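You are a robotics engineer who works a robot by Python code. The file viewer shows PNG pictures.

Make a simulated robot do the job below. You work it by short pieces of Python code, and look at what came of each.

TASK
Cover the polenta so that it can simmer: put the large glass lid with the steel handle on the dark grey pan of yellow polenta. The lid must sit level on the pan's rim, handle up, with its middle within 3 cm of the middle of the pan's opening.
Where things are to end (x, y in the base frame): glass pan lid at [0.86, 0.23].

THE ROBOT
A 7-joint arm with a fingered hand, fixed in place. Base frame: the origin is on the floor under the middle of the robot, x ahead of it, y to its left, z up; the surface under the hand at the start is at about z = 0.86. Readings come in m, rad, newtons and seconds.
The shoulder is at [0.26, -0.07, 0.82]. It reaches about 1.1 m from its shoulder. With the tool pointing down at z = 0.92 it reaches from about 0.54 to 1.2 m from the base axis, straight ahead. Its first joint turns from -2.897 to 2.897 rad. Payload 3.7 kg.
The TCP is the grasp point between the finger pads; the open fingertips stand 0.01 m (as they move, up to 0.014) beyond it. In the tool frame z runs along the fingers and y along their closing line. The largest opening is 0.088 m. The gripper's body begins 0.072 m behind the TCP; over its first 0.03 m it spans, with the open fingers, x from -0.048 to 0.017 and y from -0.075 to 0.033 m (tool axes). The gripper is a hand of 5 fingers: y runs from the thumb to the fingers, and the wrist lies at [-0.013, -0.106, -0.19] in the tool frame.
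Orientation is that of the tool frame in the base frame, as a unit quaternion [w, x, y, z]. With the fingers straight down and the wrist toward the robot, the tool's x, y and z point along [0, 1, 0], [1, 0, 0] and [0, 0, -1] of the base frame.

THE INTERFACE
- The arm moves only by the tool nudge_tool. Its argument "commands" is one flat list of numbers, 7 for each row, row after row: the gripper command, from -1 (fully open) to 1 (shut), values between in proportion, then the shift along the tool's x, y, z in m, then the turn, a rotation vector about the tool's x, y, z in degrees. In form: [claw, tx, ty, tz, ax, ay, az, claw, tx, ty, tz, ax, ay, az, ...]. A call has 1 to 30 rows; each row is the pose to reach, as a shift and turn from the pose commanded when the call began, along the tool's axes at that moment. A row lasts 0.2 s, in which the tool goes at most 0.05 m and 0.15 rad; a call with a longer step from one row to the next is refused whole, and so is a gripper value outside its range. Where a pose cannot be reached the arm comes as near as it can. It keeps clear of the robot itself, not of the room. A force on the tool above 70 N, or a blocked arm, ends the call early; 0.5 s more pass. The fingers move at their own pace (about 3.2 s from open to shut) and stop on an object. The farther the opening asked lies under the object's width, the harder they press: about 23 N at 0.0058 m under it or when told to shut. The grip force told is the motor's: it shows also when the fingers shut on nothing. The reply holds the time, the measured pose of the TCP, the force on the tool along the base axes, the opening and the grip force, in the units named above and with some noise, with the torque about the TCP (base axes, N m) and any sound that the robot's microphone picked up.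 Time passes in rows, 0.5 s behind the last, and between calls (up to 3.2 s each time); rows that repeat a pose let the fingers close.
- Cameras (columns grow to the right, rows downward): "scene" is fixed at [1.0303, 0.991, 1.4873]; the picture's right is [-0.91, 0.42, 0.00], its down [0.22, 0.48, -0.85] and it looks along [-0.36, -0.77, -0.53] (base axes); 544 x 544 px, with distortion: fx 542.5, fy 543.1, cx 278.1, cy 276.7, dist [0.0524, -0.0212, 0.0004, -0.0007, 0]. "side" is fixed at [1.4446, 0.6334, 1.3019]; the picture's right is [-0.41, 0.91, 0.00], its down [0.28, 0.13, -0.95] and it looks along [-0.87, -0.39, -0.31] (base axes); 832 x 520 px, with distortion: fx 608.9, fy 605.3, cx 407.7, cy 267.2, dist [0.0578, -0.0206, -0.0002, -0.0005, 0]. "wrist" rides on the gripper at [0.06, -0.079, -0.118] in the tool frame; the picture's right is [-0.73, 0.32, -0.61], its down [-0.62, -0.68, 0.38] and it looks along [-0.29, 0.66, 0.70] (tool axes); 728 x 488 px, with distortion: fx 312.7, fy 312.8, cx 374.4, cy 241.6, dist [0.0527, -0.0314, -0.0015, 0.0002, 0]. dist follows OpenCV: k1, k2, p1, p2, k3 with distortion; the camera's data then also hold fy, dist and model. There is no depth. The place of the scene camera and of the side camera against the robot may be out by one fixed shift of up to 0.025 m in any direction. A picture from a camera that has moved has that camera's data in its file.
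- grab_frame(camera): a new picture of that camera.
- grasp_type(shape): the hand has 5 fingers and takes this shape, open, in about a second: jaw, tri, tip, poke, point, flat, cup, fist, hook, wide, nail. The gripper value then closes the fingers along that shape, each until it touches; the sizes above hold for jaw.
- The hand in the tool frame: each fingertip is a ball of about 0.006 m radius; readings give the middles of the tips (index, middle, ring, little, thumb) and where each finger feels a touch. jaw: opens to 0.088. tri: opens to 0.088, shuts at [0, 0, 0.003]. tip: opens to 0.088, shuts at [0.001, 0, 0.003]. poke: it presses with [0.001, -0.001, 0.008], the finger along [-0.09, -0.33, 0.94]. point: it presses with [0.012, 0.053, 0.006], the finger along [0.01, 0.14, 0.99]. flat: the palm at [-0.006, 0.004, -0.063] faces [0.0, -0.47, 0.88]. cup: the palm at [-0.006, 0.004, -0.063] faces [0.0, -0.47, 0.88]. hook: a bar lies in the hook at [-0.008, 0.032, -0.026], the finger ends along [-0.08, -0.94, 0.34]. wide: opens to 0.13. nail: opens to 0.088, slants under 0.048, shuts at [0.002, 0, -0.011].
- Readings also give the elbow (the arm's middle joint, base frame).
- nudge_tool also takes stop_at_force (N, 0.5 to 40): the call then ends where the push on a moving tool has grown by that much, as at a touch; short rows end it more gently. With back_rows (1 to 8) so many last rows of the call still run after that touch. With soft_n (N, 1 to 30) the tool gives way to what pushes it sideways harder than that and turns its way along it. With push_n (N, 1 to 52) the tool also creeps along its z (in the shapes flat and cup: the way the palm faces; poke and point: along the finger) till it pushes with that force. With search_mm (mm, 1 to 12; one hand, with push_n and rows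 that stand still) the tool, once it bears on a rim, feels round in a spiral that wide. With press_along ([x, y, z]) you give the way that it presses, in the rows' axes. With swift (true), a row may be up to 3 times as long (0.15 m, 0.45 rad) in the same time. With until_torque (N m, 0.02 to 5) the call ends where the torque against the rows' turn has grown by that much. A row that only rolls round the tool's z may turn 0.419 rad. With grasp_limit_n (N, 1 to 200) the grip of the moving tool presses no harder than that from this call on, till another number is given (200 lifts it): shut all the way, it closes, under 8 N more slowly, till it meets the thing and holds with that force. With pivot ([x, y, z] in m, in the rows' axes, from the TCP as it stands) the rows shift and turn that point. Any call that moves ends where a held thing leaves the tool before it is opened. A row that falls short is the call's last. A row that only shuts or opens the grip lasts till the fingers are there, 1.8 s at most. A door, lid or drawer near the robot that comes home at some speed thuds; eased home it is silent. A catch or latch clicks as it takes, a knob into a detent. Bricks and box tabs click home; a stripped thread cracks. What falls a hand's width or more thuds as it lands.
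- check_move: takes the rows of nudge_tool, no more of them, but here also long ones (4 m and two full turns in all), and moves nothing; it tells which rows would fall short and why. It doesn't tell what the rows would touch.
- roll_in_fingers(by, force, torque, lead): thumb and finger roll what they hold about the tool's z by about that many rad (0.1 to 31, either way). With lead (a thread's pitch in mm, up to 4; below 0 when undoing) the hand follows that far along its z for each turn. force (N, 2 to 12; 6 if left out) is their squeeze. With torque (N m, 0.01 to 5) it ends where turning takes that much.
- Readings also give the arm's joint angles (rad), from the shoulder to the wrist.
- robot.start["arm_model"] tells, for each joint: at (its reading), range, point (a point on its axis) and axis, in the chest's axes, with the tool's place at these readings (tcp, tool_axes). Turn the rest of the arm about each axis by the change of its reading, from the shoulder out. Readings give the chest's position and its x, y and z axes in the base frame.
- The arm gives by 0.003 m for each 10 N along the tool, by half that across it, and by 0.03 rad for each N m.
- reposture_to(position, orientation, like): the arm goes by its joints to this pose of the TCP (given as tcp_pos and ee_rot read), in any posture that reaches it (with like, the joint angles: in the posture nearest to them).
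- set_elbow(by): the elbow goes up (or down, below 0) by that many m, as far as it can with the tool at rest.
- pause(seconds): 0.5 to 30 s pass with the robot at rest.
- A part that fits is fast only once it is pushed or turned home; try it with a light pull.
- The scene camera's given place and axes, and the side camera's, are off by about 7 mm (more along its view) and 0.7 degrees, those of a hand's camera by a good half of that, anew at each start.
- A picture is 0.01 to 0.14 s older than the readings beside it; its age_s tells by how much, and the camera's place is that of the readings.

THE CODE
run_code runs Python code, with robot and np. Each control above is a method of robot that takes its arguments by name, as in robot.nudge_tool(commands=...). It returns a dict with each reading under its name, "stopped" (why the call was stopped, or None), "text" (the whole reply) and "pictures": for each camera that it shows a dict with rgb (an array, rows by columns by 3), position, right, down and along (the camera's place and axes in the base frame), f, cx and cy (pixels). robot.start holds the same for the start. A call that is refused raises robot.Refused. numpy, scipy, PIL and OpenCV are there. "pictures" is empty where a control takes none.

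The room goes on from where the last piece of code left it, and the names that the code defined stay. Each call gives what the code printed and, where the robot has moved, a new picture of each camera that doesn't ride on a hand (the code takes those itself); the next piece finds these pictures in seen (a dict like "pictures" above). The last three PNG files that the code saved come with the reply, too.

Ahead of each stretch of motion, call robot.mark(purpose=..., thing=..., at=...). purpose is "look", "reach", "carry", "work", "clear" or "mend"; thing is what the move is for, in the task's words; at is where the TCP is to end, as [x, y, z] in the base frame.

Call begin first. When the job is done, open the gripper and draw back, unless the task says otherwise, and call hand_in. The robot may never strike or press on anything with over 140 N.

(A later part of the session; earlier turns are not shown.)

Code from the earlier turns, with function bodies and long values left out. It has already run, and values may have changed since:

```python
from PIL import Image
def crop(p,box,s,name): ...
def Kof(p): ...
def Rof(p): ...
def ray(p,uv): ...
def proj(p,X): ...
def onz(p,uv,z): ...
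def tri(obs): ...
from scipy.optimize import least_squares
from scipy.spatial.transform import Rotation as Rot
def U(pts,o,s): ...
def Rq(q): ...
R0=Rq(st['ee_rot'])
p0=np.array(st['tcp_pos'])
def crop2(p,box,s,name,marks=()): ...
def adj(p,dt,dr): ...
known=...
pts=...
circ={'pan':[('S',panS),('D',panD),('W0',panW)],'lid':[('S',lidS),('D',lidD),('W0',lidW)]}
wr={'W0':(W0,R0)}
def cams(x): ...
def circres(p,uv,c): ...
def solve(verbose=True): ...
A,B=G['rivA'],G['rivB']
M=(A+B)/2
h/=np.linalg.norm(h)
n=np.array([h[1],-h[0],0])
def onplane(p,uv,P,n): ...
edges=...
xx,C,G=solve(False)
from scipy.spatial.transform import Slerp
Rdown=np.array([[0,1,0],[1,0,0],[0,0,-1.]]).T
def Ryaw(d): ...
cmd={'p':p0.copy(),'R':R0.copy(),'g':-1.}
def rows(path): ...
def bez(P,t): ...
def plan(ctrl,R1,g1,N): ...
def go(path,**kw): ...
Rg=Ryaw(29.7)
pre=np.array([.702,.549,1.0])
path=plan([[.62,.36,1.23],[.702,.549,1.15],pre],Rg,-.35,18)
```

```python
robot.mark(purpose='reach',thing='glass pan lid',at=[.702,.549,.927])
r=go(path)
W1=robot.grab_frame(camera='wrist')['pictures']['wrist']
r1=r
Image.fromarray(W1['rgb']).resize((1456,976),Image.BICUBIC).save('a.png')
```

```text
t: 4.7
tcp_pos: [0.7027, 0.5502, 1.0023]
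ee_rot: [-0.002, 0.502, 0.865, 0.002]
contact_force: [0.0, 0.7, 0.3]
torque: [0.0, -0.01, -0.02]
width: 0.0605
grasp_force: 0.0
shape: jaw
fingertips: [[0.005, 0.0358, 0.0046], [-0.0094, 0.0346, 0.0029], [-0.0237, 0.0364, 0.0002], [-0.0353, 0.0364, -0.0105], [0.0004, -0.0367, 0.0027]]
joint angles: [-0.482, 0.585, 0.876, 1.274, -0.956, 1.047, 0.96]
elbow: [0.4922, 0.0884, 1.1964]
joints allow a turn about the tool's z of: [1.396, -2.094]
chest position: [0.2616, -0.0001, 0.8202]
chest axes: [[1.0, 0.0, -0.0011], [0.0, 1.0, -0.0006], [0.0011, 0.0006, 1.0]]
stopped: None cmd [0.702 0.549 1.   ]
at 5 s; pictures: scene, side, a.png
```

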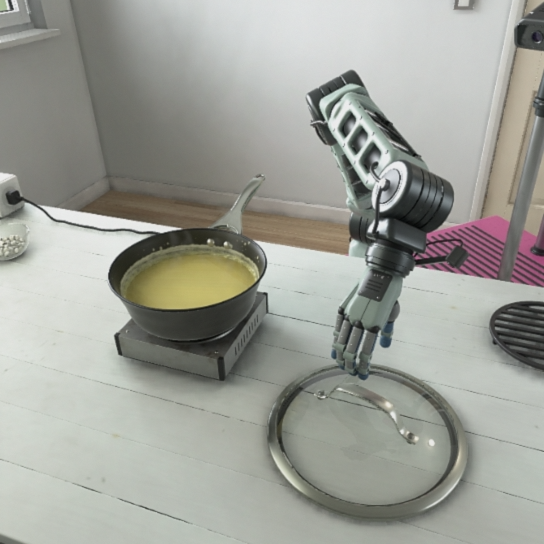

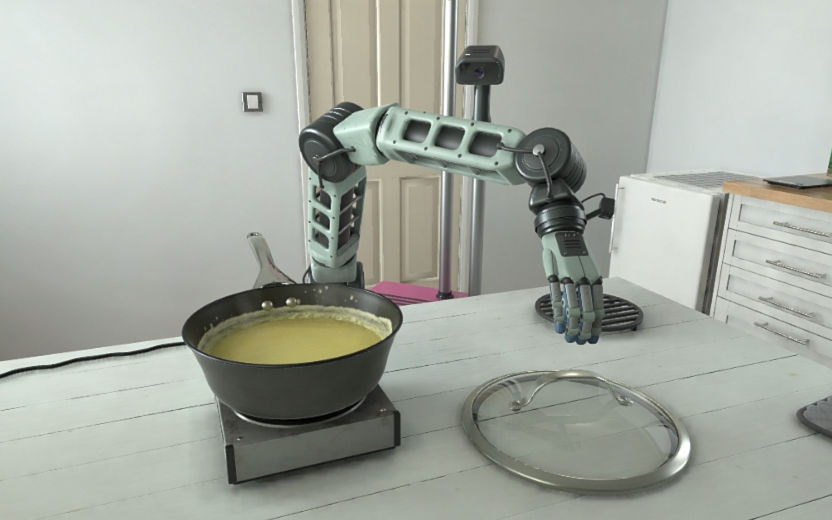

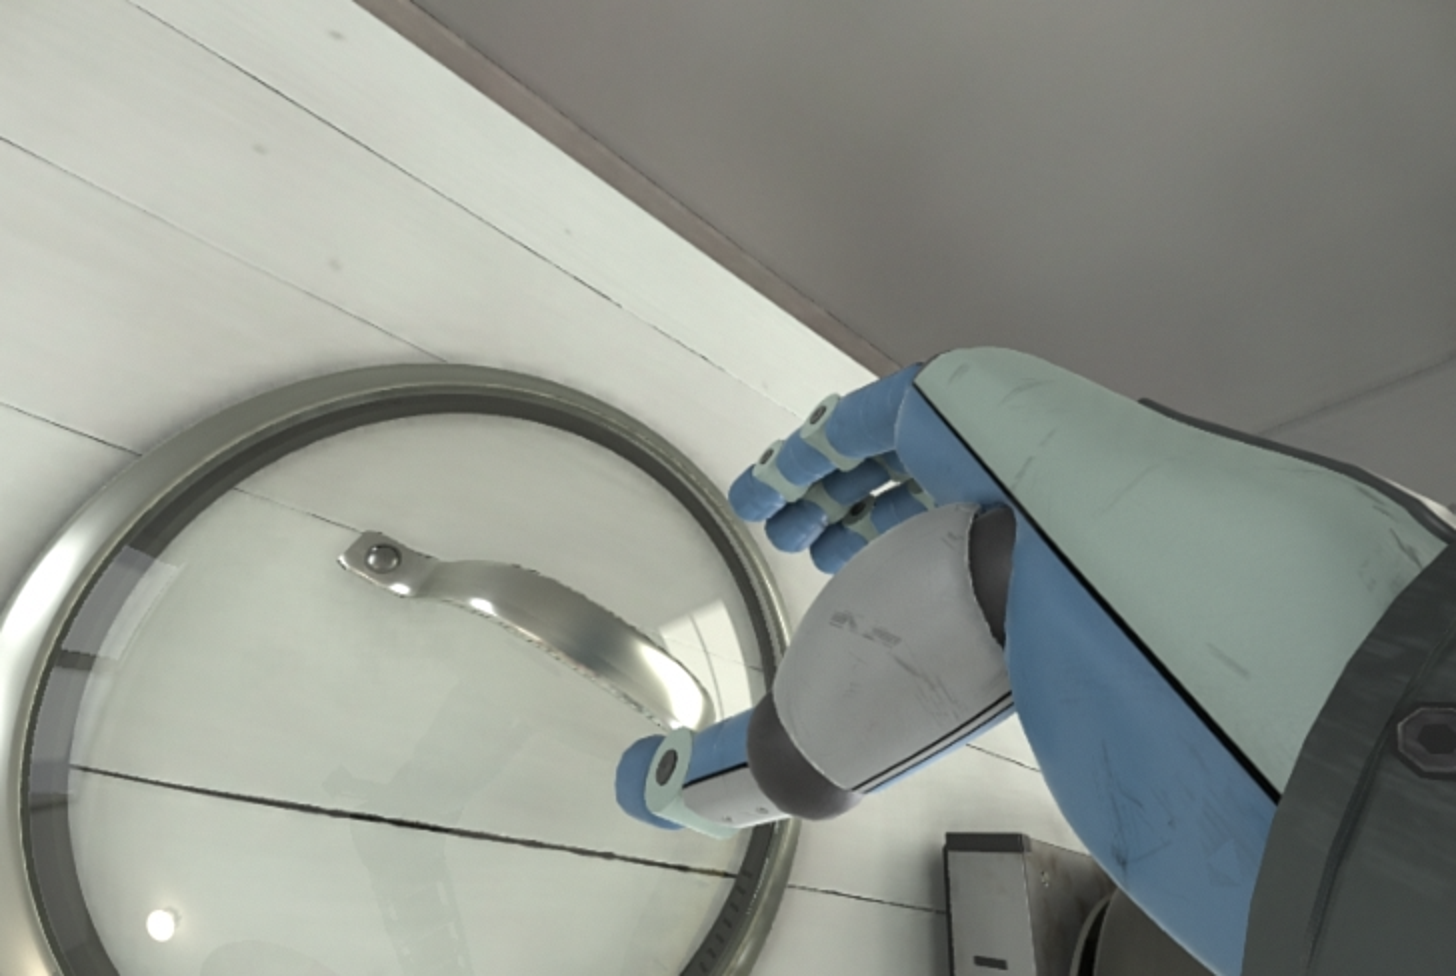

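```python
R1=Rq(r1['ee_rot']);p1=np.array(r1['tcp_pos'])
tips1=p1+np.array(r1['fingertips'])@R1.T
S1,D1=seen['scene'],seen['side']
crop2(S1,(315,300,415,390),10,'a.png',proj(C['S'],tips1));crop2(D1,(535,280,625,360),10,'b.png',proj(C['D'],tips1))
wr['W1']=(W1,R1);C=cams(xx)
def cpts(c,N=72):
    a=np.linspace(0,2*np.pi,N,endpoint=False);return np.c_[c[0]+c[3]*np.cos(a),c[1]+c[3]*np.sin(a),np.full(N,c[2])]
crop2(W1,(0,160,560,488),3,'c.png',proj(C['W1'],np.r_[cpts(G['lid']),cpts(G['lidskirt']),[G['rivA'],G['rivB'],G['sc2'],G['c2'],G['c2b']]]))
print(W1['position'],p1+R1@[.06,-.079,-.118])
```

```text
[0.6049 0.5615 1.1202] [0.6045 0.5625 1.1205]
at 5 s; pictures: a.png, b.png, c.png
```

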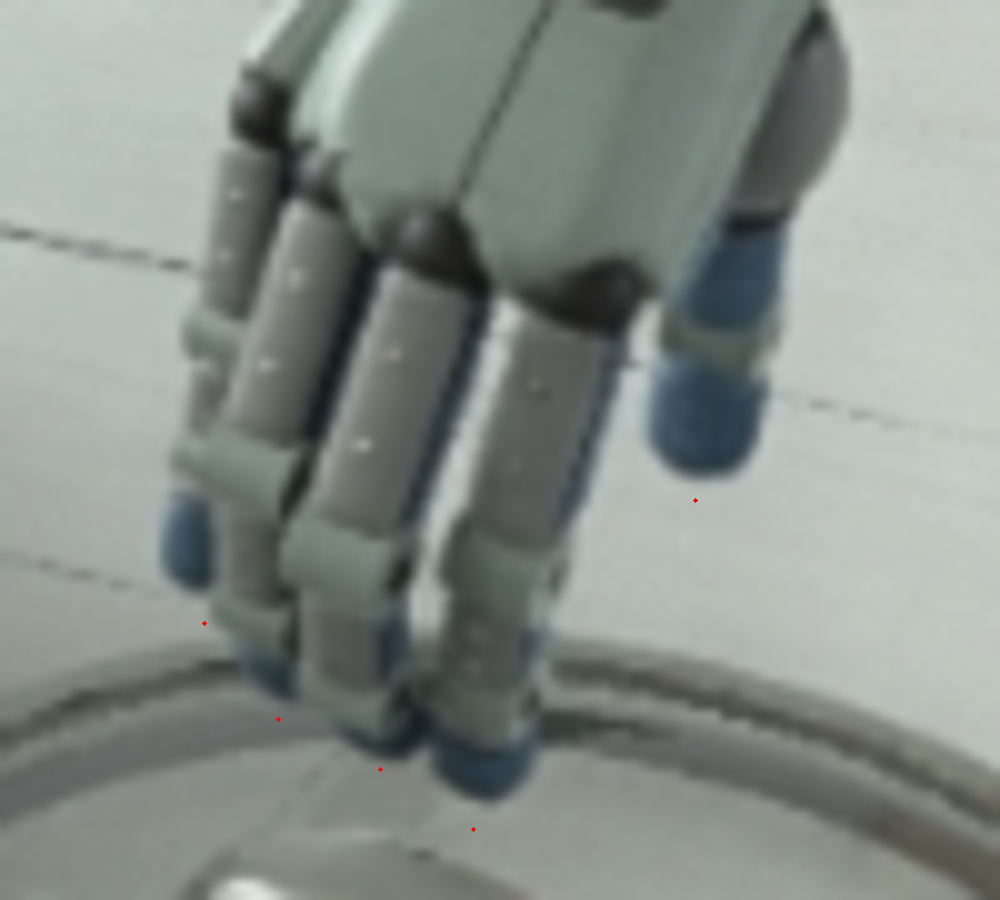

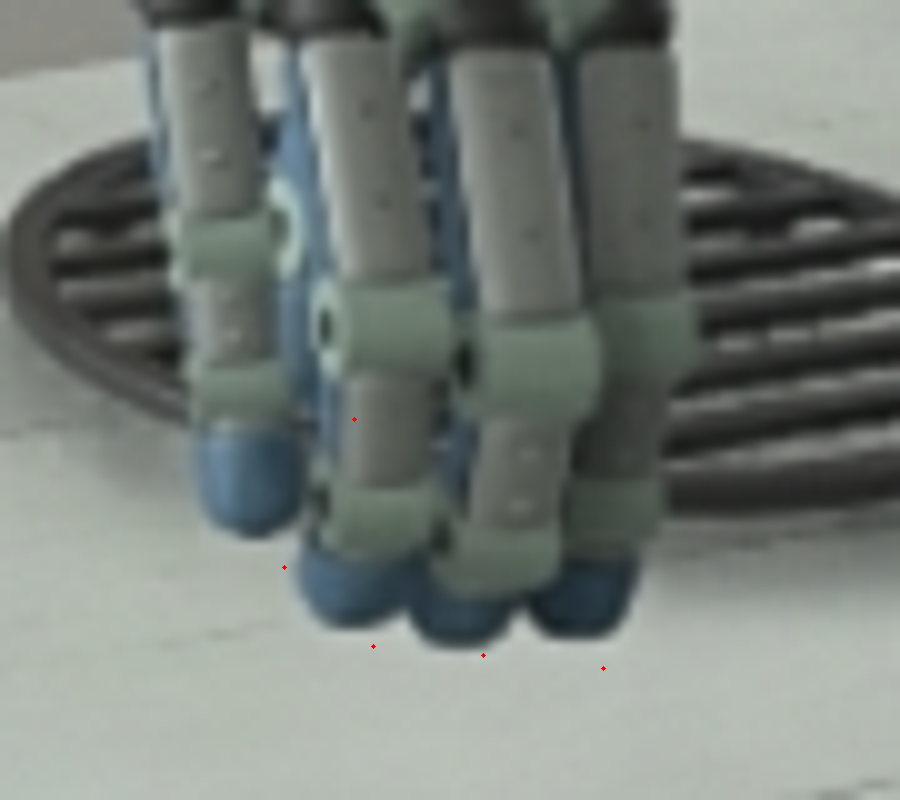

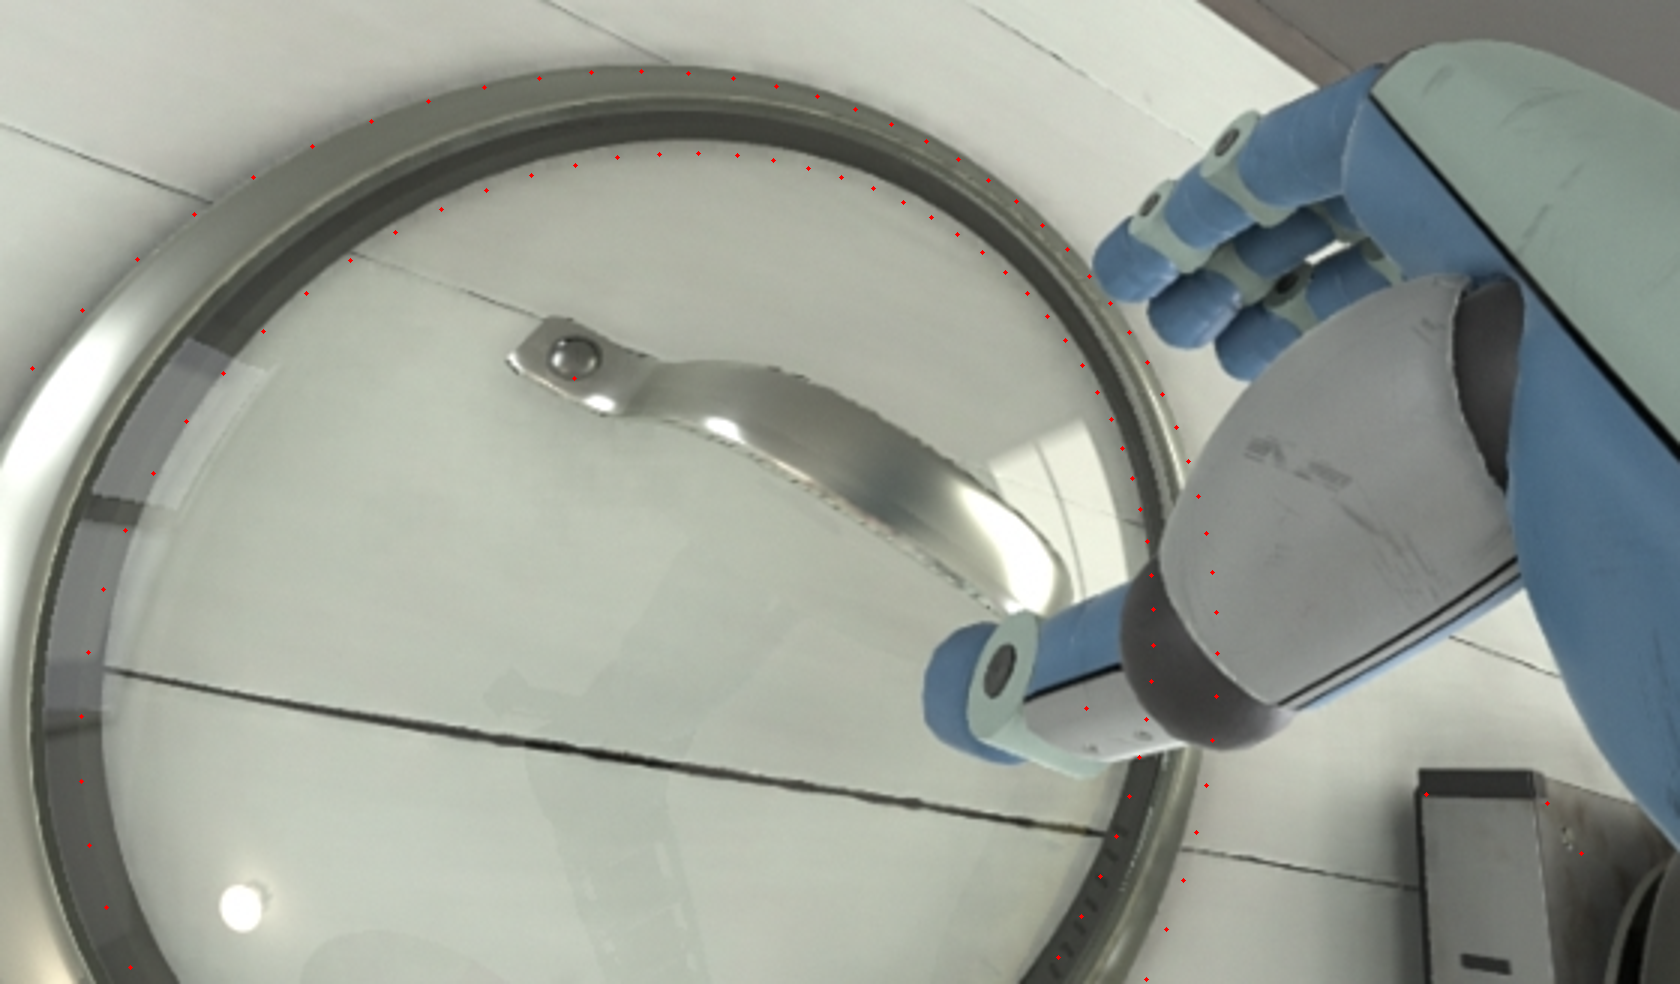

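```python
known+= [('S',tips1[[0,1,3,4]],U([(485,755),(388,712),(198,550),(706,430)],(315,300),10),.8),
         ('D',tips1[[0,1,2,3]],U([(580,592),(461,602),(354,583),(253,492)],(535,280),10),.8)]
o=(0,160)
circ['lid'].append(('W1',U([(0,440),(90,322),(212,201),(370,118),(520,76),(660,65),(800,83),(950,148),(1060,240),(1165,400),(1198,770),(1180,850),(1135,960)],o,3)))
circ['lidskirt'].append(('W1',U([(175,980),(115,830),(104,670),(140,505),(232,357),(355,252),(520,167),(700,139),(850,165),(980,243),(1080,365),(1140,520),(1106,830),(1040,955)],o,3)))
pts['rivB']['W1']=U((575,357),o,3);pts['sc2']['W1']=U((1568,838),o,3);pts['c2']['W1']=U((1537,773),o,3);pts['c2b']['W1']=U((1421,771),o,3)
xx,C,G=solve()
A,B=G['rivA'],G['rivB'];M=(A+B)/2;h=(B-A);h[2]=0;h/=np.linalg.norm(h);n=np.array([h[1],-h[0],0])
print(M,h,n,np.degrees(np.arctan2(n[1],n[0])))
edges['W1 far']=('W1',U([(780,370),(850,400),(920,443),(1000,497),(1050,545)],o,3),1)
edges['W1 near']=('W1',U([(740,440),(810,480),(880,520),(950,565),(1000,600)],o,3),-1)
for wd in (.010,.011):
  print('half width',wd)
  for k,(c,uv,sg) in edges.items():
    X=onplane(C[c],uv,M+n*sg*wd,n)
    print(k,[(round(float((x-M)@h),3),round(float(x[2]),4)) for x in X])
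```

```text
cost 72.08712861199793 258 3.0030894306483704
[[ 0.0086  0.0056  0.0011]
 [ 0.0038 -0.023   0.0014]
 [-0.0042 -0.0019  0.0006]
 [-0.0001  0.001  -0.0062]
 [ 0.0005  0.0037  0.0009]
 [-0.0033 -0.0049  0.0038]
 [ 0.0069  0.0141  0.0082]]
pan [0.8644 0.2343 1.02   0.1316] [0.001  0.0009 0.0007 0.0003]
lid [0.706  0.5519 0.8655 0.1455] [0.0009 0.0007 0.0007 0.0003]
lidskirt [0.7062 0.5519 0.8595 0.1233] [0.0009 0.0007 0.001  0.0005]
rivA [0.7458 0.4864 0.8963] [0.0013 0.001  0.0012]
rivB [0.6724 0.6134 0.8965] [0.0009 0.0008 0.0011]
sc1 [0.9844 0.2351 0.921 ] [0.0019 0.0021 0.0019]
sc2 [0.8642 0.3516 0.9192] [0.0012 0.0011 0.001 ]
pr1 [0.7951 0.1381 0.9971] [0.0024 0.0026 0.0018]
pr2 [0.7695 0.1609 0.9966] [0.0024 0.0025 0.0018]
c2 [0.8628 0.374  0.9215] [0.0013 0.0011 0.001 ]
c2b [0.8638 0.3744 0.876 ] [0.0012 0.0011 0.0011]
c3 [0.7231 0.2342 0.9183] [0.0015 0.0013 0.0017]
c3b [0.7237 0.2339 0.8739] [0.0017 0.0015 0.002 ]
[0.7091 0.5499 0.8964] [-0.5004  0.8658  0.    ] [0.8658 0.5004 0.    ] 30.028572636213312
half width 0.01
S near [(-0.04, 0.9312), (-0.022, 0.9345), (-0.002, 0.9366), (0.018, 0.9355), (0.035, 0.9321)]
S far [(-0.037, 0.9306), (-0.018, 0.9367), (0.002, 0.9365), (0.022, 0.9326), (0.035, 0.9288)]
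D near [(-0.044, 0.927), (-0.033, 0.9336), (-0.017, 0.9367), (-0.001, 0.9377), (0.016, 0.9374), (0.029, 0.9359), (0.04, 0.9303)]
D far [(-0.038, 0.9294), (-0.026, 0.9345), (-0.01, 0.9371), (0.007, 0.9372), (0.024, 0.9356)]
W far [(0.016, 0.9355), (-0.004, 0.9358), (-0.023, 0.9311), (-0.039, 0.9263)]
W near [(0.009, 0.9366), (-0.01, 0.937), (-0.029, 0.9353), (-0.042, 0.9288)]
W1 far [(0.04, 0.9255), (0.026, 0.9324), (0.008, 0.9346), (-0.014, 0.9353), (-0.032, 0.93)]
W1 near [(0.04, 0.9337), (0.025, 0.9359), (0.009, 0.9383), (-0.009, 0.9387), (-0.022, 0.9379)]
half width 0.011
S near [(-0.039, 0.9323), (-0.021, 0.9356), (-0.001, 0.9377), (0.018, 0.9366), (0.035, 0.9332)]
S far [(-0.037, 0.9295), (-0.019, 0.9357), (0.001, 0.9354), (0.021, 0.9315), (0.035, 0.9277)]
D near [(-0.044, 0.9276), (-0.033, 0.9342), (-0.017, 0.9373), (-0.001, 0.9383), (0.015, 0.938), (0.029, 0.9364), (0.039, 0.9309)]
D far [(-0.037, 0.9288), (-0.026, 0.9339), (-0.009, 0.9366), (0.007, 0.9367), (0.024, 0.9351)]
W far [(0.017, 0.9344), (-0.004, 0.9347), (-0.023, 0.93), (-0.039, 0.9252)]
W near [(0.009, 0.9377), (-0.011, 0.9382), (-0.03, 0.9364), (-0.043, 0.93)]
W1 far [(0.04, 0.9233), (0.025, 0.9304), (0.008, 0.9325), (-0.014, 0.9332), (-0.033, 0.9279)]
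W1 near [(0.04, 0.9363), (0.025, 0.9385), (0.01, 0.9409), (-0.008, 0.9413), (-0.021, 0.9404)]
at 5 s; pictures: none, as the robot has not moved
```

```python
Rg=Ryaw(30.0);pg=np.array([.7055,.5535,.923])
robot.mark(purpose='reach',thing='glass pan lid',at=pg.tolist())
path=plan([[.7055,.5535,.97],pg],Rg,-.1,6)
path+=[(1,pg,Rg),(1,pg,Rg)]
r=go(path);r2=r
W2=robot.grab_frame(camera='wrist')['pictures']['wrist']
Image.fromarray(W2['rgb']).resize((1456,976),Image.BICUBIC).save('a.png')
```

```text
t: 9.4
tcp_pos: [0.7056, 0.5563, 0.9249]
ee_rot: [0.001, 0.501, 0.865, 0.001]
contact_force: [-0.4, 0.0, -1.0]
mean force: [-0.01, -0.13, -1.02]
torque: [-0.01, -0.02, 0.0]
width: 0.0035
grasp_force: 22.6
shape: jaw
fingertips: [[0.0036, 0.0078, 0.0026], [-0.0085, 0.0023, 0.0009], [-0.0218, 0.007, -0.0013], [-0.0359, 0.0133, -0.0109], [0.0024, -0.0043, 0.0009]]
touch: [[0.006, 0.0141, -0.014], [-0.0081, 0.0125, -0.0108], [-0.0244, 0.0113, -0.0079], [-0.0351, 0.01, -0.0102], [0.0008, -0.0074, -0.0123]]
joint angles: [-0.492, 0.621, 0.827, 1.396, -1.04, 0.929, 1.079]
elbow: [0.504, 0.0934, 1.1828]
joints allow a turn about the tool's z of: [1.571, -2.443]
chest position: [0.2611, -0.0, 0.8188]
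chest axes: [[1.0, 0.0, -0.0013], [0.0, 1.0, -0.0008], [0.0013, 0.0008, 1.0]]
stopped: None cmd [0.7055 0.5535 0.923 ]
at 9 s; pictures: scene, side, a.png
```

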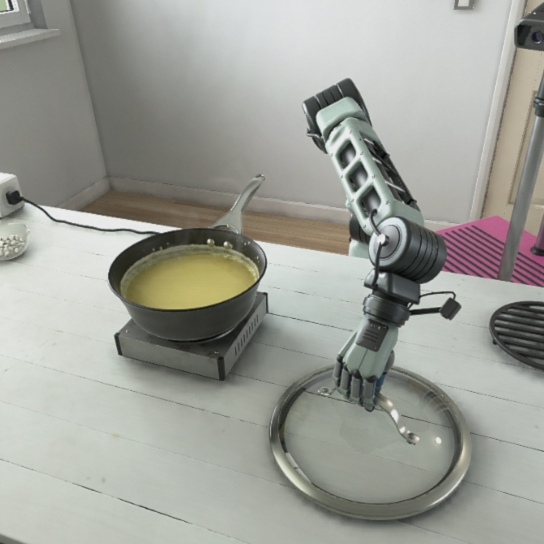

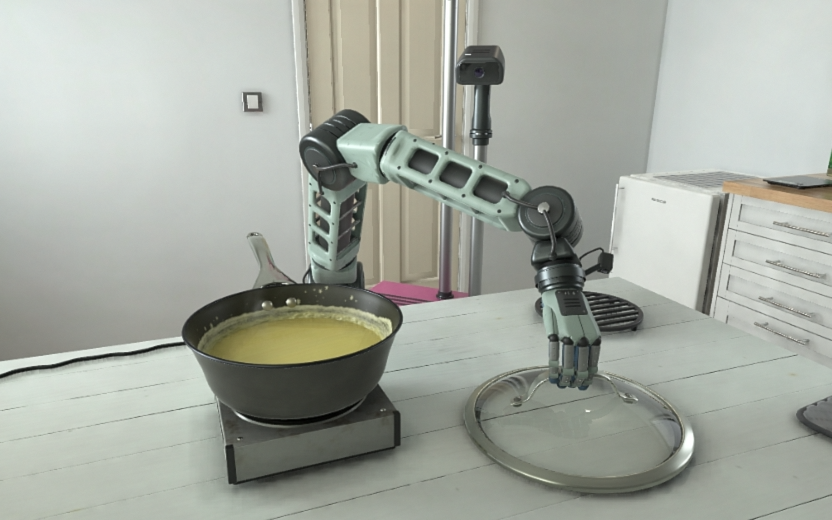

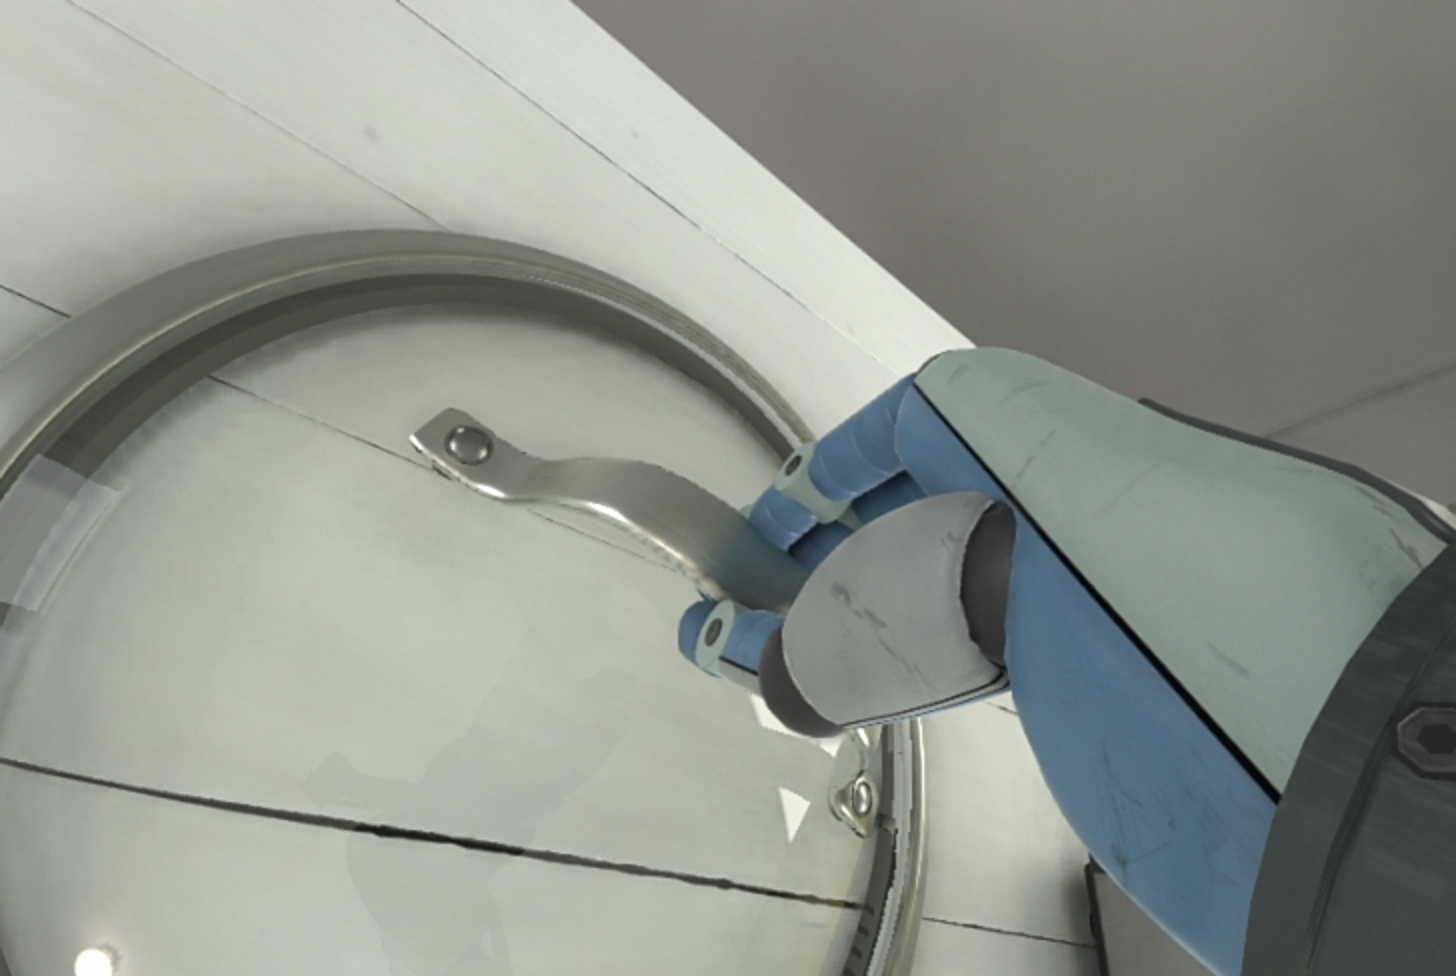

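```python
robot.mark(purpose='carry',thing='glass pan lid',at=[.863,.236,1.08])
r=go(plan([pg+[0,0,.06]],Rg,1,5));r3=r
W3=robot.grab_frame(camera='wrist')['pictures']['wrist']
Image.fromarray(W3['rgb']).resize((1456,976),Image.BICUBIC).save('a.png')
```

```text
t: 11.5
tcp_pos: [0.7061, 0.5545, 0.9827]
ee_rot: [0.001, 0.501, 0.865, 0.001]
contact_force: [0.1, -0.3, -7.4]
torque: [0.0, 0.05, 0.01]
width: 0.0029
grasp_force: 22.7
shape: jaw
fingertips: [[0.007, 0.007, 0.0033], [-0.0081, 0.002, 0.0007], [-0.0218, 0.007, -0.0013], [-0.0362, 0.0128, -0.0101], [-0.0003, -0.0055, 0.0014]]
touch: [[0.0083, 0.0131, -0.0123], [-0.0089, 0.012, -0.0112], [-0.0245, 0.0106, -0.009], [-0.0346, 0.0108, -0.0093], [0.0003, -0.0079, -0.0108]]
joint angles: [-0.497, 0.597, 0.85, 1.29, -0.969, 1.021, 0.976]
elbow: [0.4931, 0.0953, 1.1907]
joints allow a turn about the tool's z of: [1.396, -2.094]
chest position: [0.2611, -0.0, 0.8188]
chest axes: [[1.0, 0.0, -0.0013], [0.0, 1.0, -0.0008], [0.0013, 0.0008, 1.0]]
stopped: None cmd [0.7055 0.5535 0.983 ]
at 12 s; pictures: scene, side, a.png
```

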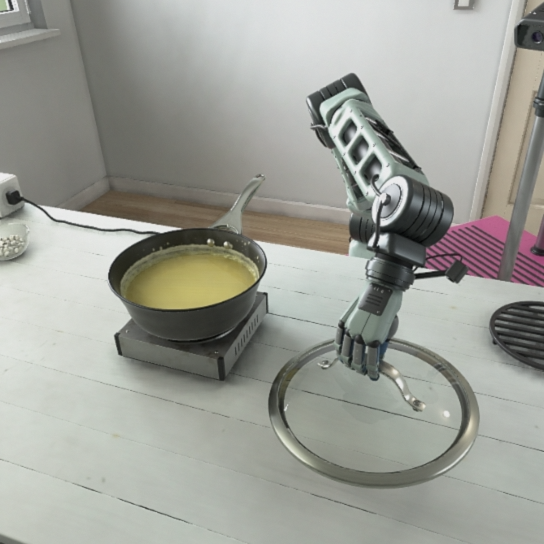

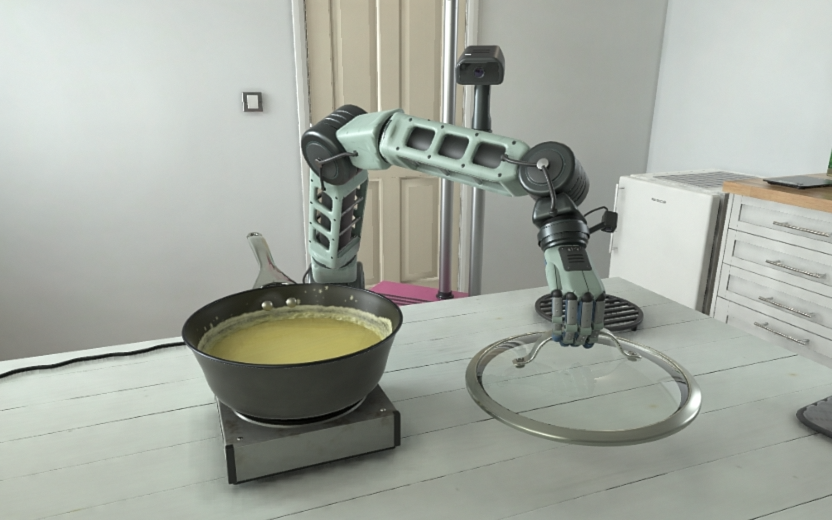

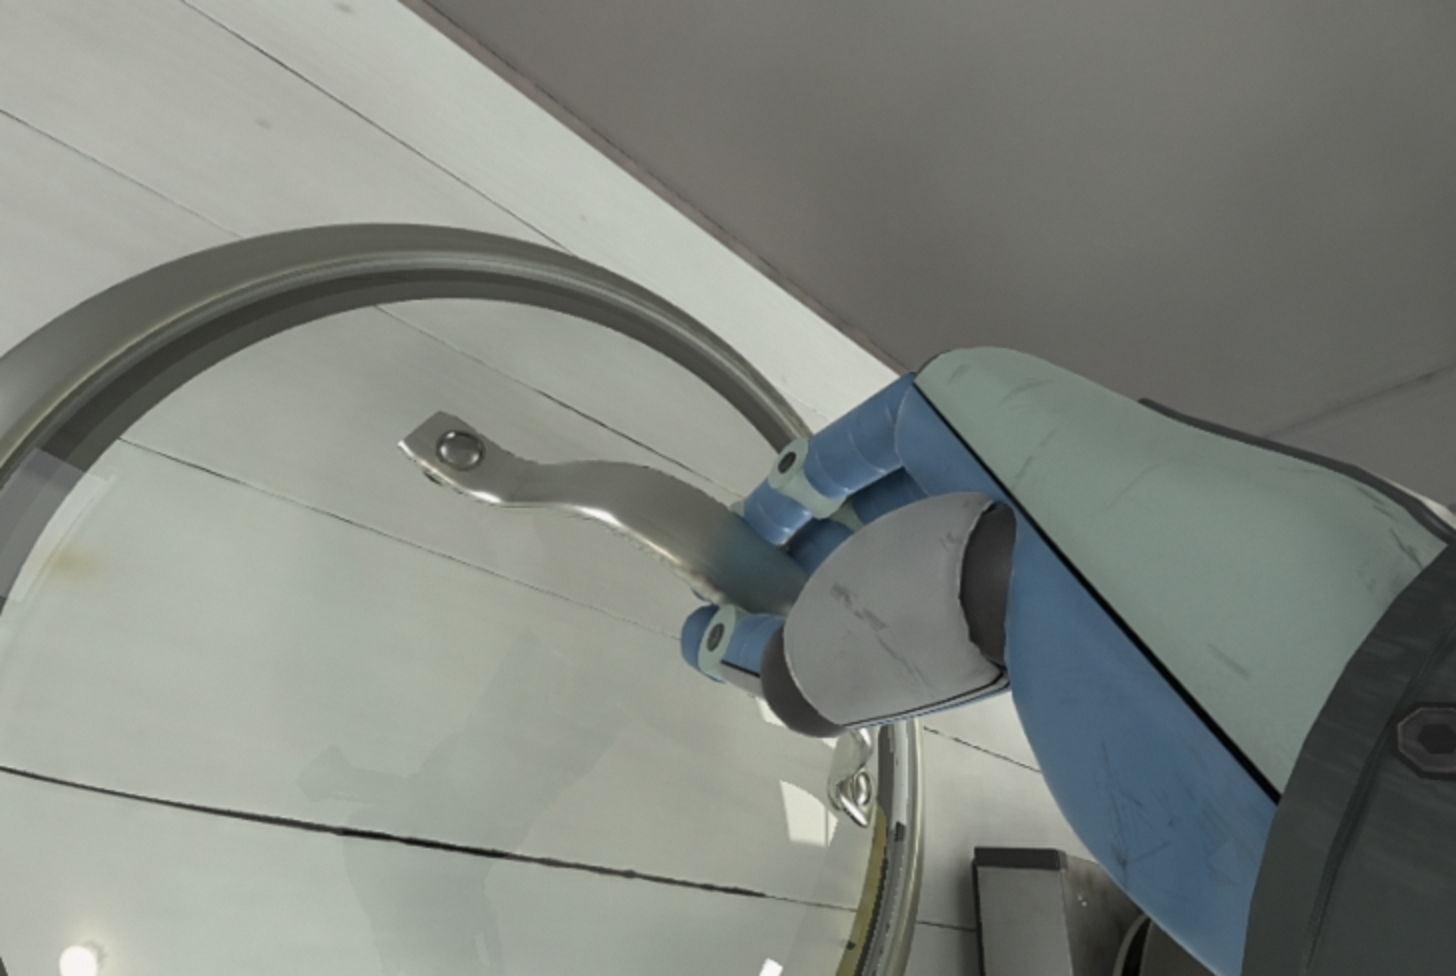

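```python
S3,D3=seen['scene'],seen['side']
R3=Rq(r3['ee_rot']);p3=np.array(r3['tcp_pos'])
def wcam(W,R): return adj(W,R@xx[12:15],R@xx[15:18])
CW3=wcam(W3,R3)
g=np.r_[p3[0],p3[1],.8655+.057,.1455]
crop2(S3,(255,320,495,500),5,'a.png',proj(C['S'],cpts(g)));crop2(D3,(455,315,715,460),5,'b.png',proj(C['D'],cpts(g)))
```

```text
at 12 s; pictures: a.png, b.png
```

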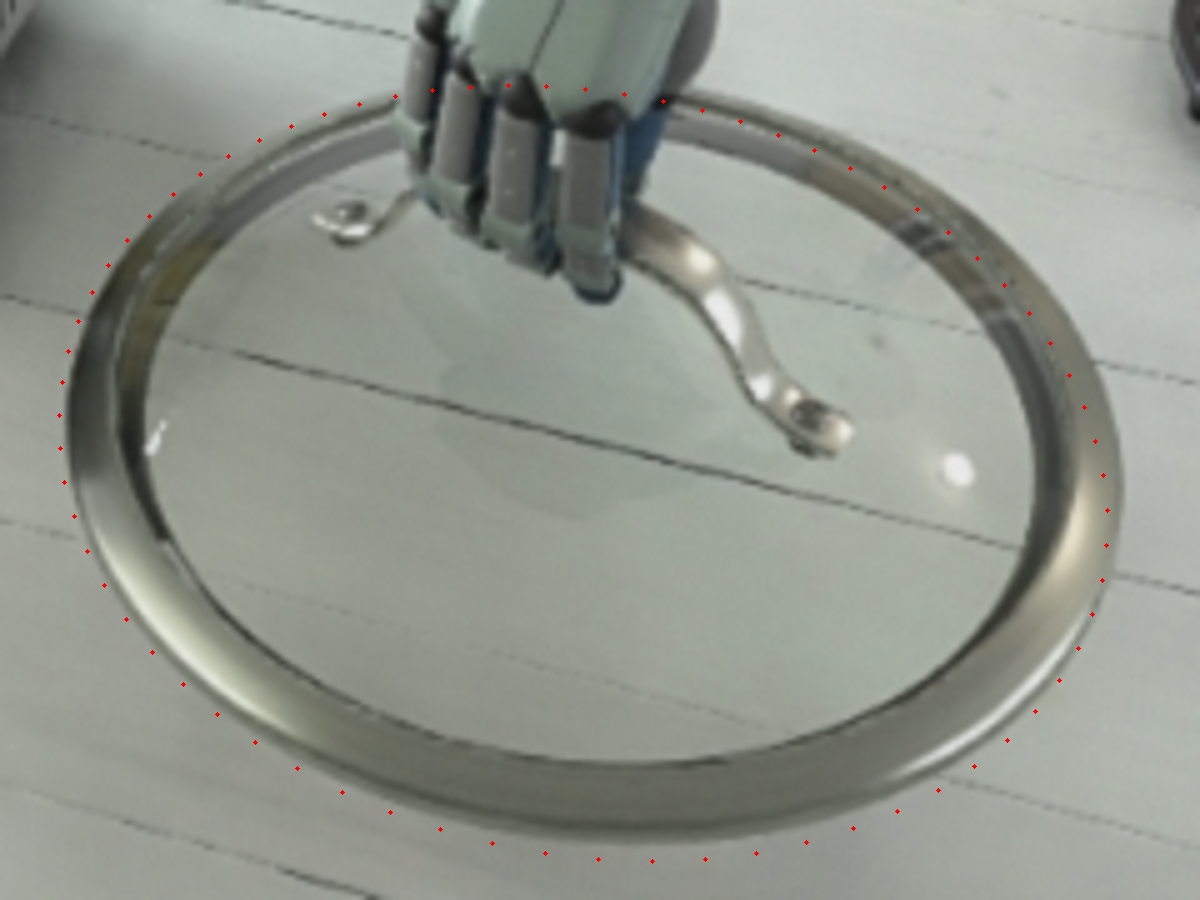

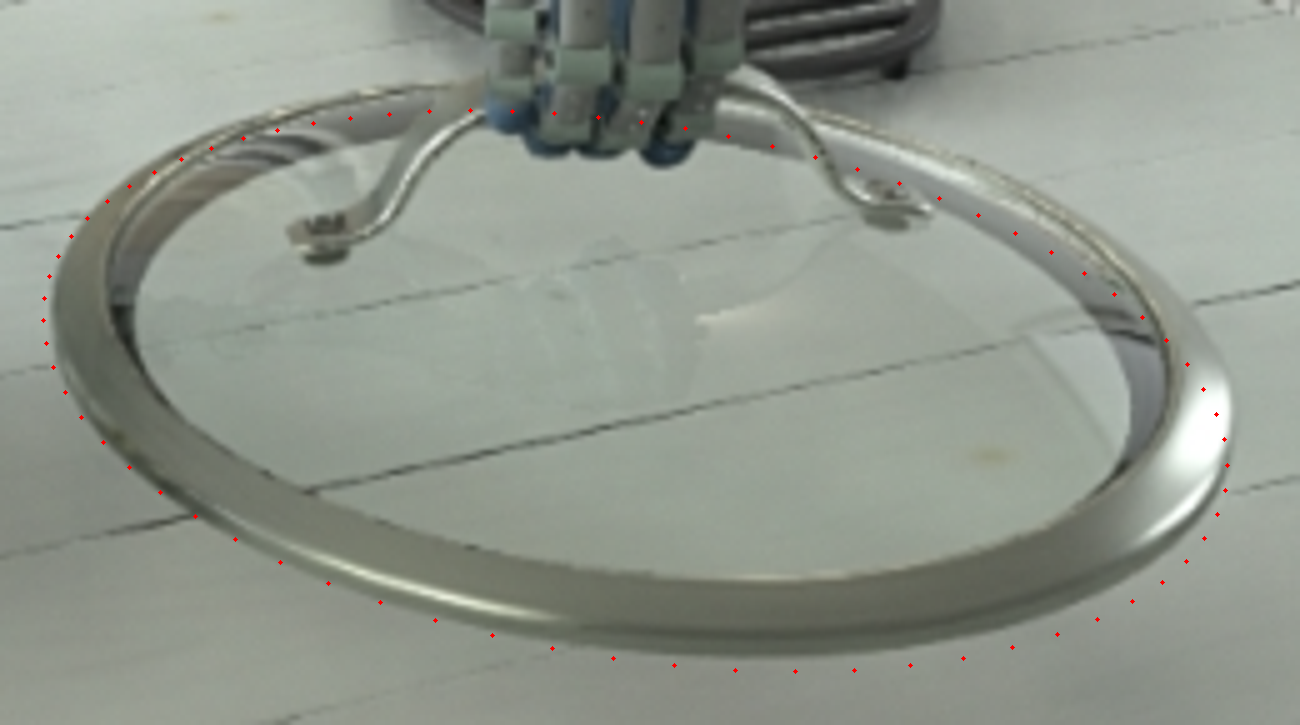

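```python
def res3(p,uv,c,nr,rad):
    X=onplane(p,uv,c,nr);d=X-c;u=d/np.linalg.norm(d,axis=1)[:,None];Y=c+u*rad;T=np.cross(nr,u)
    a=proj(p,Y);t=proj(p,Y+T*1e-3)-a;t/=np.linalg.norm(t,axis=1)[:,None];e=uv-a
    return e[:,0]*t[:,1]-e[:,1]*t[:,0]
def fitc(obs,c0,rad):
    def nr(x): v=np.array([x[3],x[4],1]);return v/np.linalg.norm(v)
    s=least_squares(lambda x:np.concatenate([res3(p,uv,x[:3],nr(x),rad) for p,uv in obs]),np.r_[c0,0,0],loss='soft_l1',x_scale=.01)
    print('centre',s.x[:3],'normal',nr(s.x),'tilt deg %.2f'%np.degrees(np.arccos(nr(s.x)[2])),'rms %.2f'%s.fun.std())
    return s.x[:3],nr(s.x)
oS=U([(65,420),(90,310),(160,205),(270,135),(380,98),(700,93),(850,145),(980,230),(1075,335),(1125,490),(1095,620),(1020,718),(900,793),(750,835),(630,842),(480,820),(330,765),(190,665),(95,545)],(255,320),5)
oD=U([(52,315),(80,232),(160,160),(280,110),(420,82),(850,117),(1000,177),(1130,255),(1205,335),(1233,420),(1200,515),(1100,590),(950,640),(780,657),(600,645),(420,605),(250,540),(110,440)],(455,315),5)
oW=U([(0,356),(100,292),(240,240),(390,222),(550,243),(680,305),(780,393),(924,770),(917,880),(903,950)],(0,0),2)
cl,nl=fitc([(C['S'],oS),(C['D'],oD),(CW3,oW)],g[:3],G['lid'][3])
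fitc([(C['S'],oS),(C['D'],oD)],g[:3],G['lid'][3])
print('lid at start');fitc([(C[k],uv) for k,uv in circ['lid']],G['lid'][:3],G['lid'][3])
print('pan');cp,npn=fitc([(C[k],uv) for k,uv in circ['pan']],G['pan'][:3],G['pan'][3])
print(cl-p3)
```

```text
centre [0.7048 0.5564 0.9289] normal [ 0.0302 -0.0353  0.9989] tilt deg 2.66 rms 0.87
centre [0.7038 0.5556 0.9283] normal [ 0.0321 -0.028   0.9991] tilt deg 2.44 rms 0.67
lid at start
centre [0.706  0.552  0.8654] normal [-0.0017  0.0039  1.    ] tilt deg 0.24 rms 0.84
pan
centre [0.8643 0.2343 1.02  ] normal [0.0007 0.0014 1.    ] tilt deg 0.09 rms 0.33
[-0.0013  0.0019 -0.0538]
at 12 s; pictures: none, as the robot has not moved
```

```python
nl2=np.array([.032,-.035,1]);nl2/=np.linalg.norm(nl2)
Rc=Rot.from_rotvec(np.cross(nl2,[0,0,1])).as_matrix();Rp=Rc@Rg
off=Rc@(cl-p3);hov=np.array([cp[0]-off[0]-.0005,cp[1]-off[1]-.0005,1.105]);print(off,hov)
path=plan([[.7055,.5535,1.17],[.80,.37,1.17],[hov[0],hov[1],1.17],hov],Rp,1,20)
for _,p,_ in path:
    gap=np.linalg.norm((p+off-cp)[:2])-.1455-.1316;dz=p[2]-.066-1.02
    assert gap>.03 or dz>.018,(p,gap,dz)
r=go(path);r4=r
W4=robot.grab_frame(camera='wrist')['pictures']['wrist']
Image.fromarray(W4['rgb']).resize((1456,976),Image.BICUBIC).save('a.png')
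```

```text
[ 0.0004 -0.     -0.0538] [0.8634 0.2338 1.105 ]
t: 16.5
tcp_pos: [0.863, 0.2348, 1.1052]
ee_rot: [0.022, 0.5, 0.866, -0.009]
contact_force: [-0.3, -0.9, -7.6]
torque: [-0.01, 0.05, 0.0]
width: 0.003
grasp_force: 23.1
shape: jaw
fingertips: [[0.0047, 0.0066, 0.0034], [-0.0099, 0.0016, 0.0], [-0.0222, 0.0043, -0.0014], [-0.0356, 0.0111, -0.011], [0.0003, -0.0058, 0.0004]]
touch: [[0.0072, 0.0141, -0.0146], [-0.0087, 0.0123, -0.0134], [-0.0246, 0.0098, -0.0092], [-0.0347, 0.0079, -0.0104], [-0.0001, -0.0082, -0.0111]]
joint angles: [0.297, 0.394, 1.096, 1.344, -0.562, 0.983, 0.274]
elbow: [0.4592, -0.0895, 1.2447]
joints allow a turn about the tool's z of: [1.92, -1.745]
chest position: [0.2611, -0.0009, 0.8193]
chest axes: [[1.0, 0.0, -0.0014], [0.0, 1.0, 0.0], [0.0014, 0.0, 1.0]]
stopped: None cmd [0.8634 0.2338 1.105 ]
at 17 s; pictures: scene, side, a.png
```

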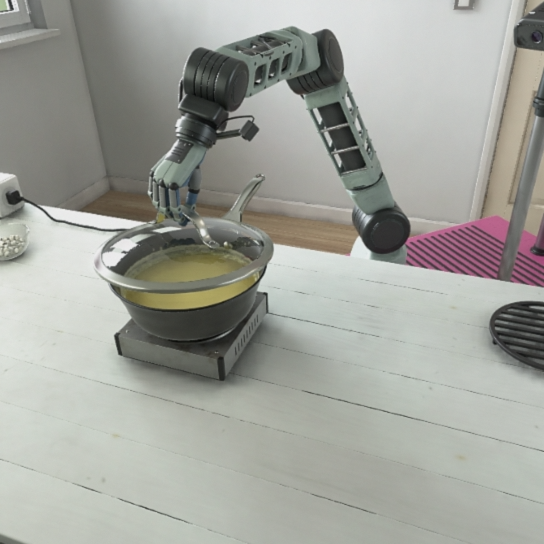

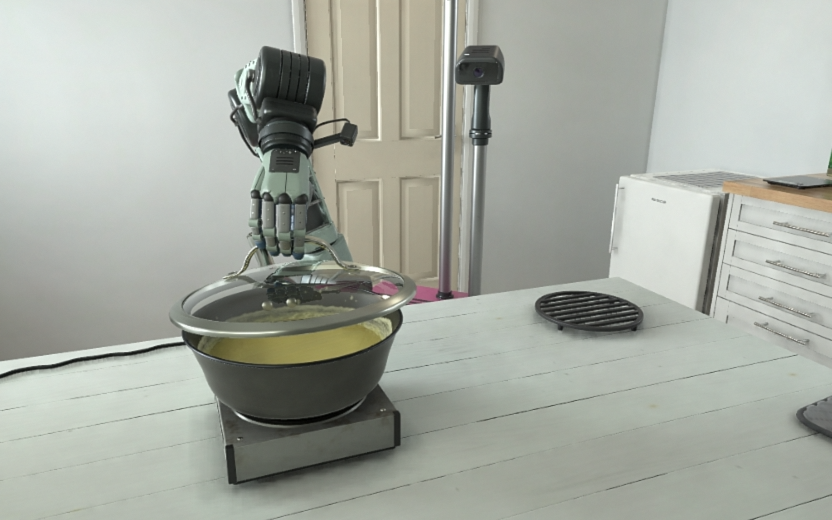

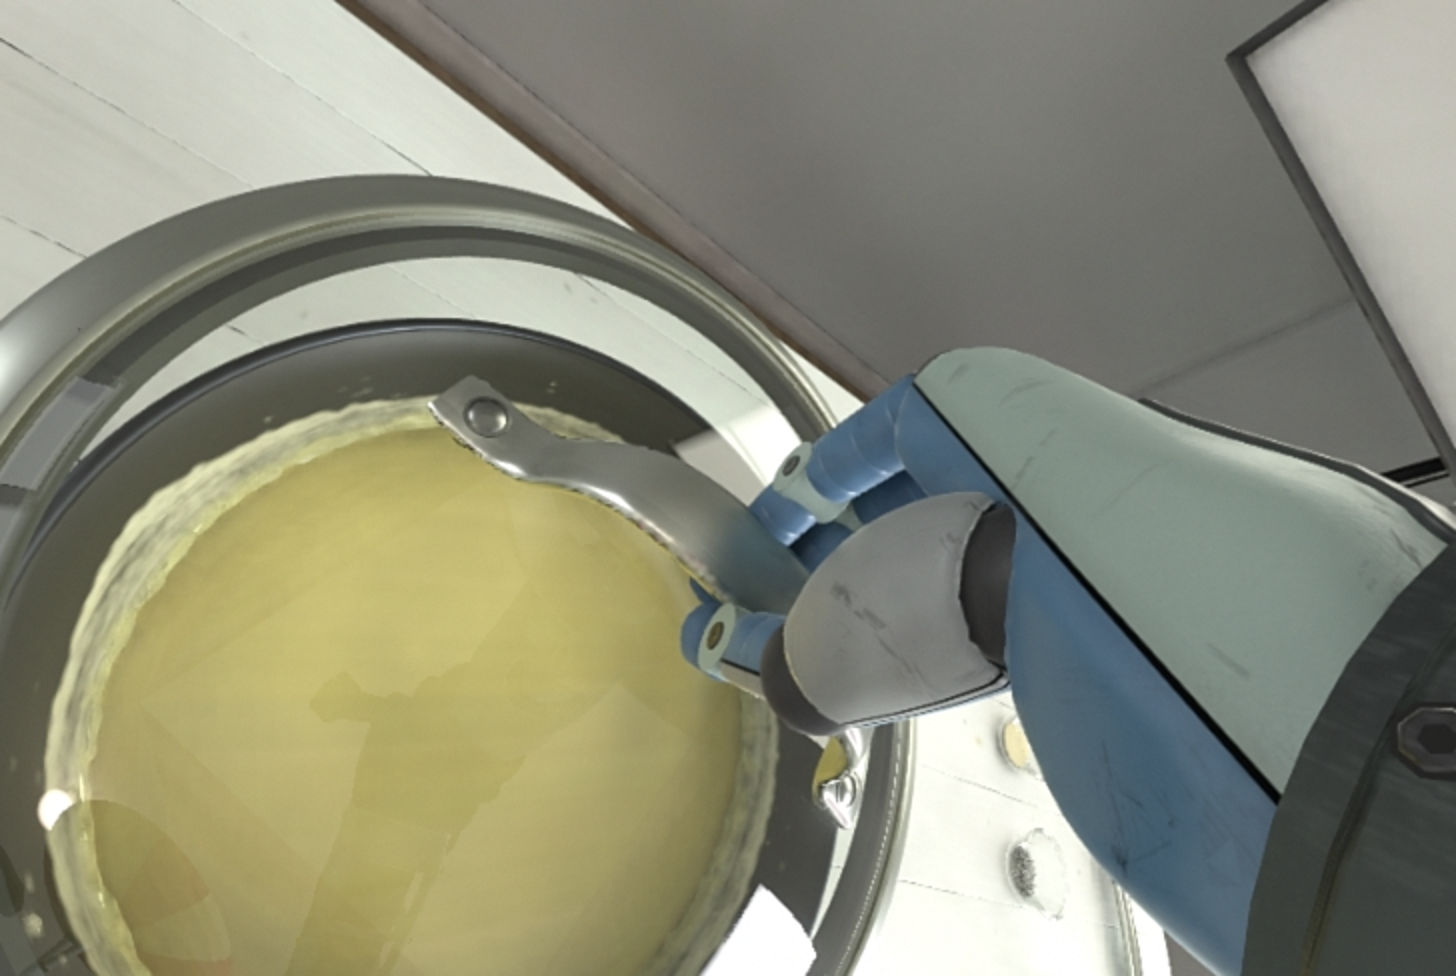

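```python
S4,D4=seen['scene'],seen['side'];R4=Rq(r4['ee_rot']);p4=np.array(r4['tcp_pos']);CW4=wcam(W4,R4)
g=np.r_[cp[:2],1.0515,.1455]
crop2(S4,(85,190,285,320),6,'a.png',proj(C['S'],cpts(g)));crop2(D4,(160,230,430,380),5,'b.png',proj(C['D'],cpts(g)))
crop2(W4,(0,70,500,488),3,'c.png',proj(CW4,np.r_[cpts(g),cpts(G['pan'])]))
```

```text
at 17 s; pictures: a.png, b.png, c.png
```

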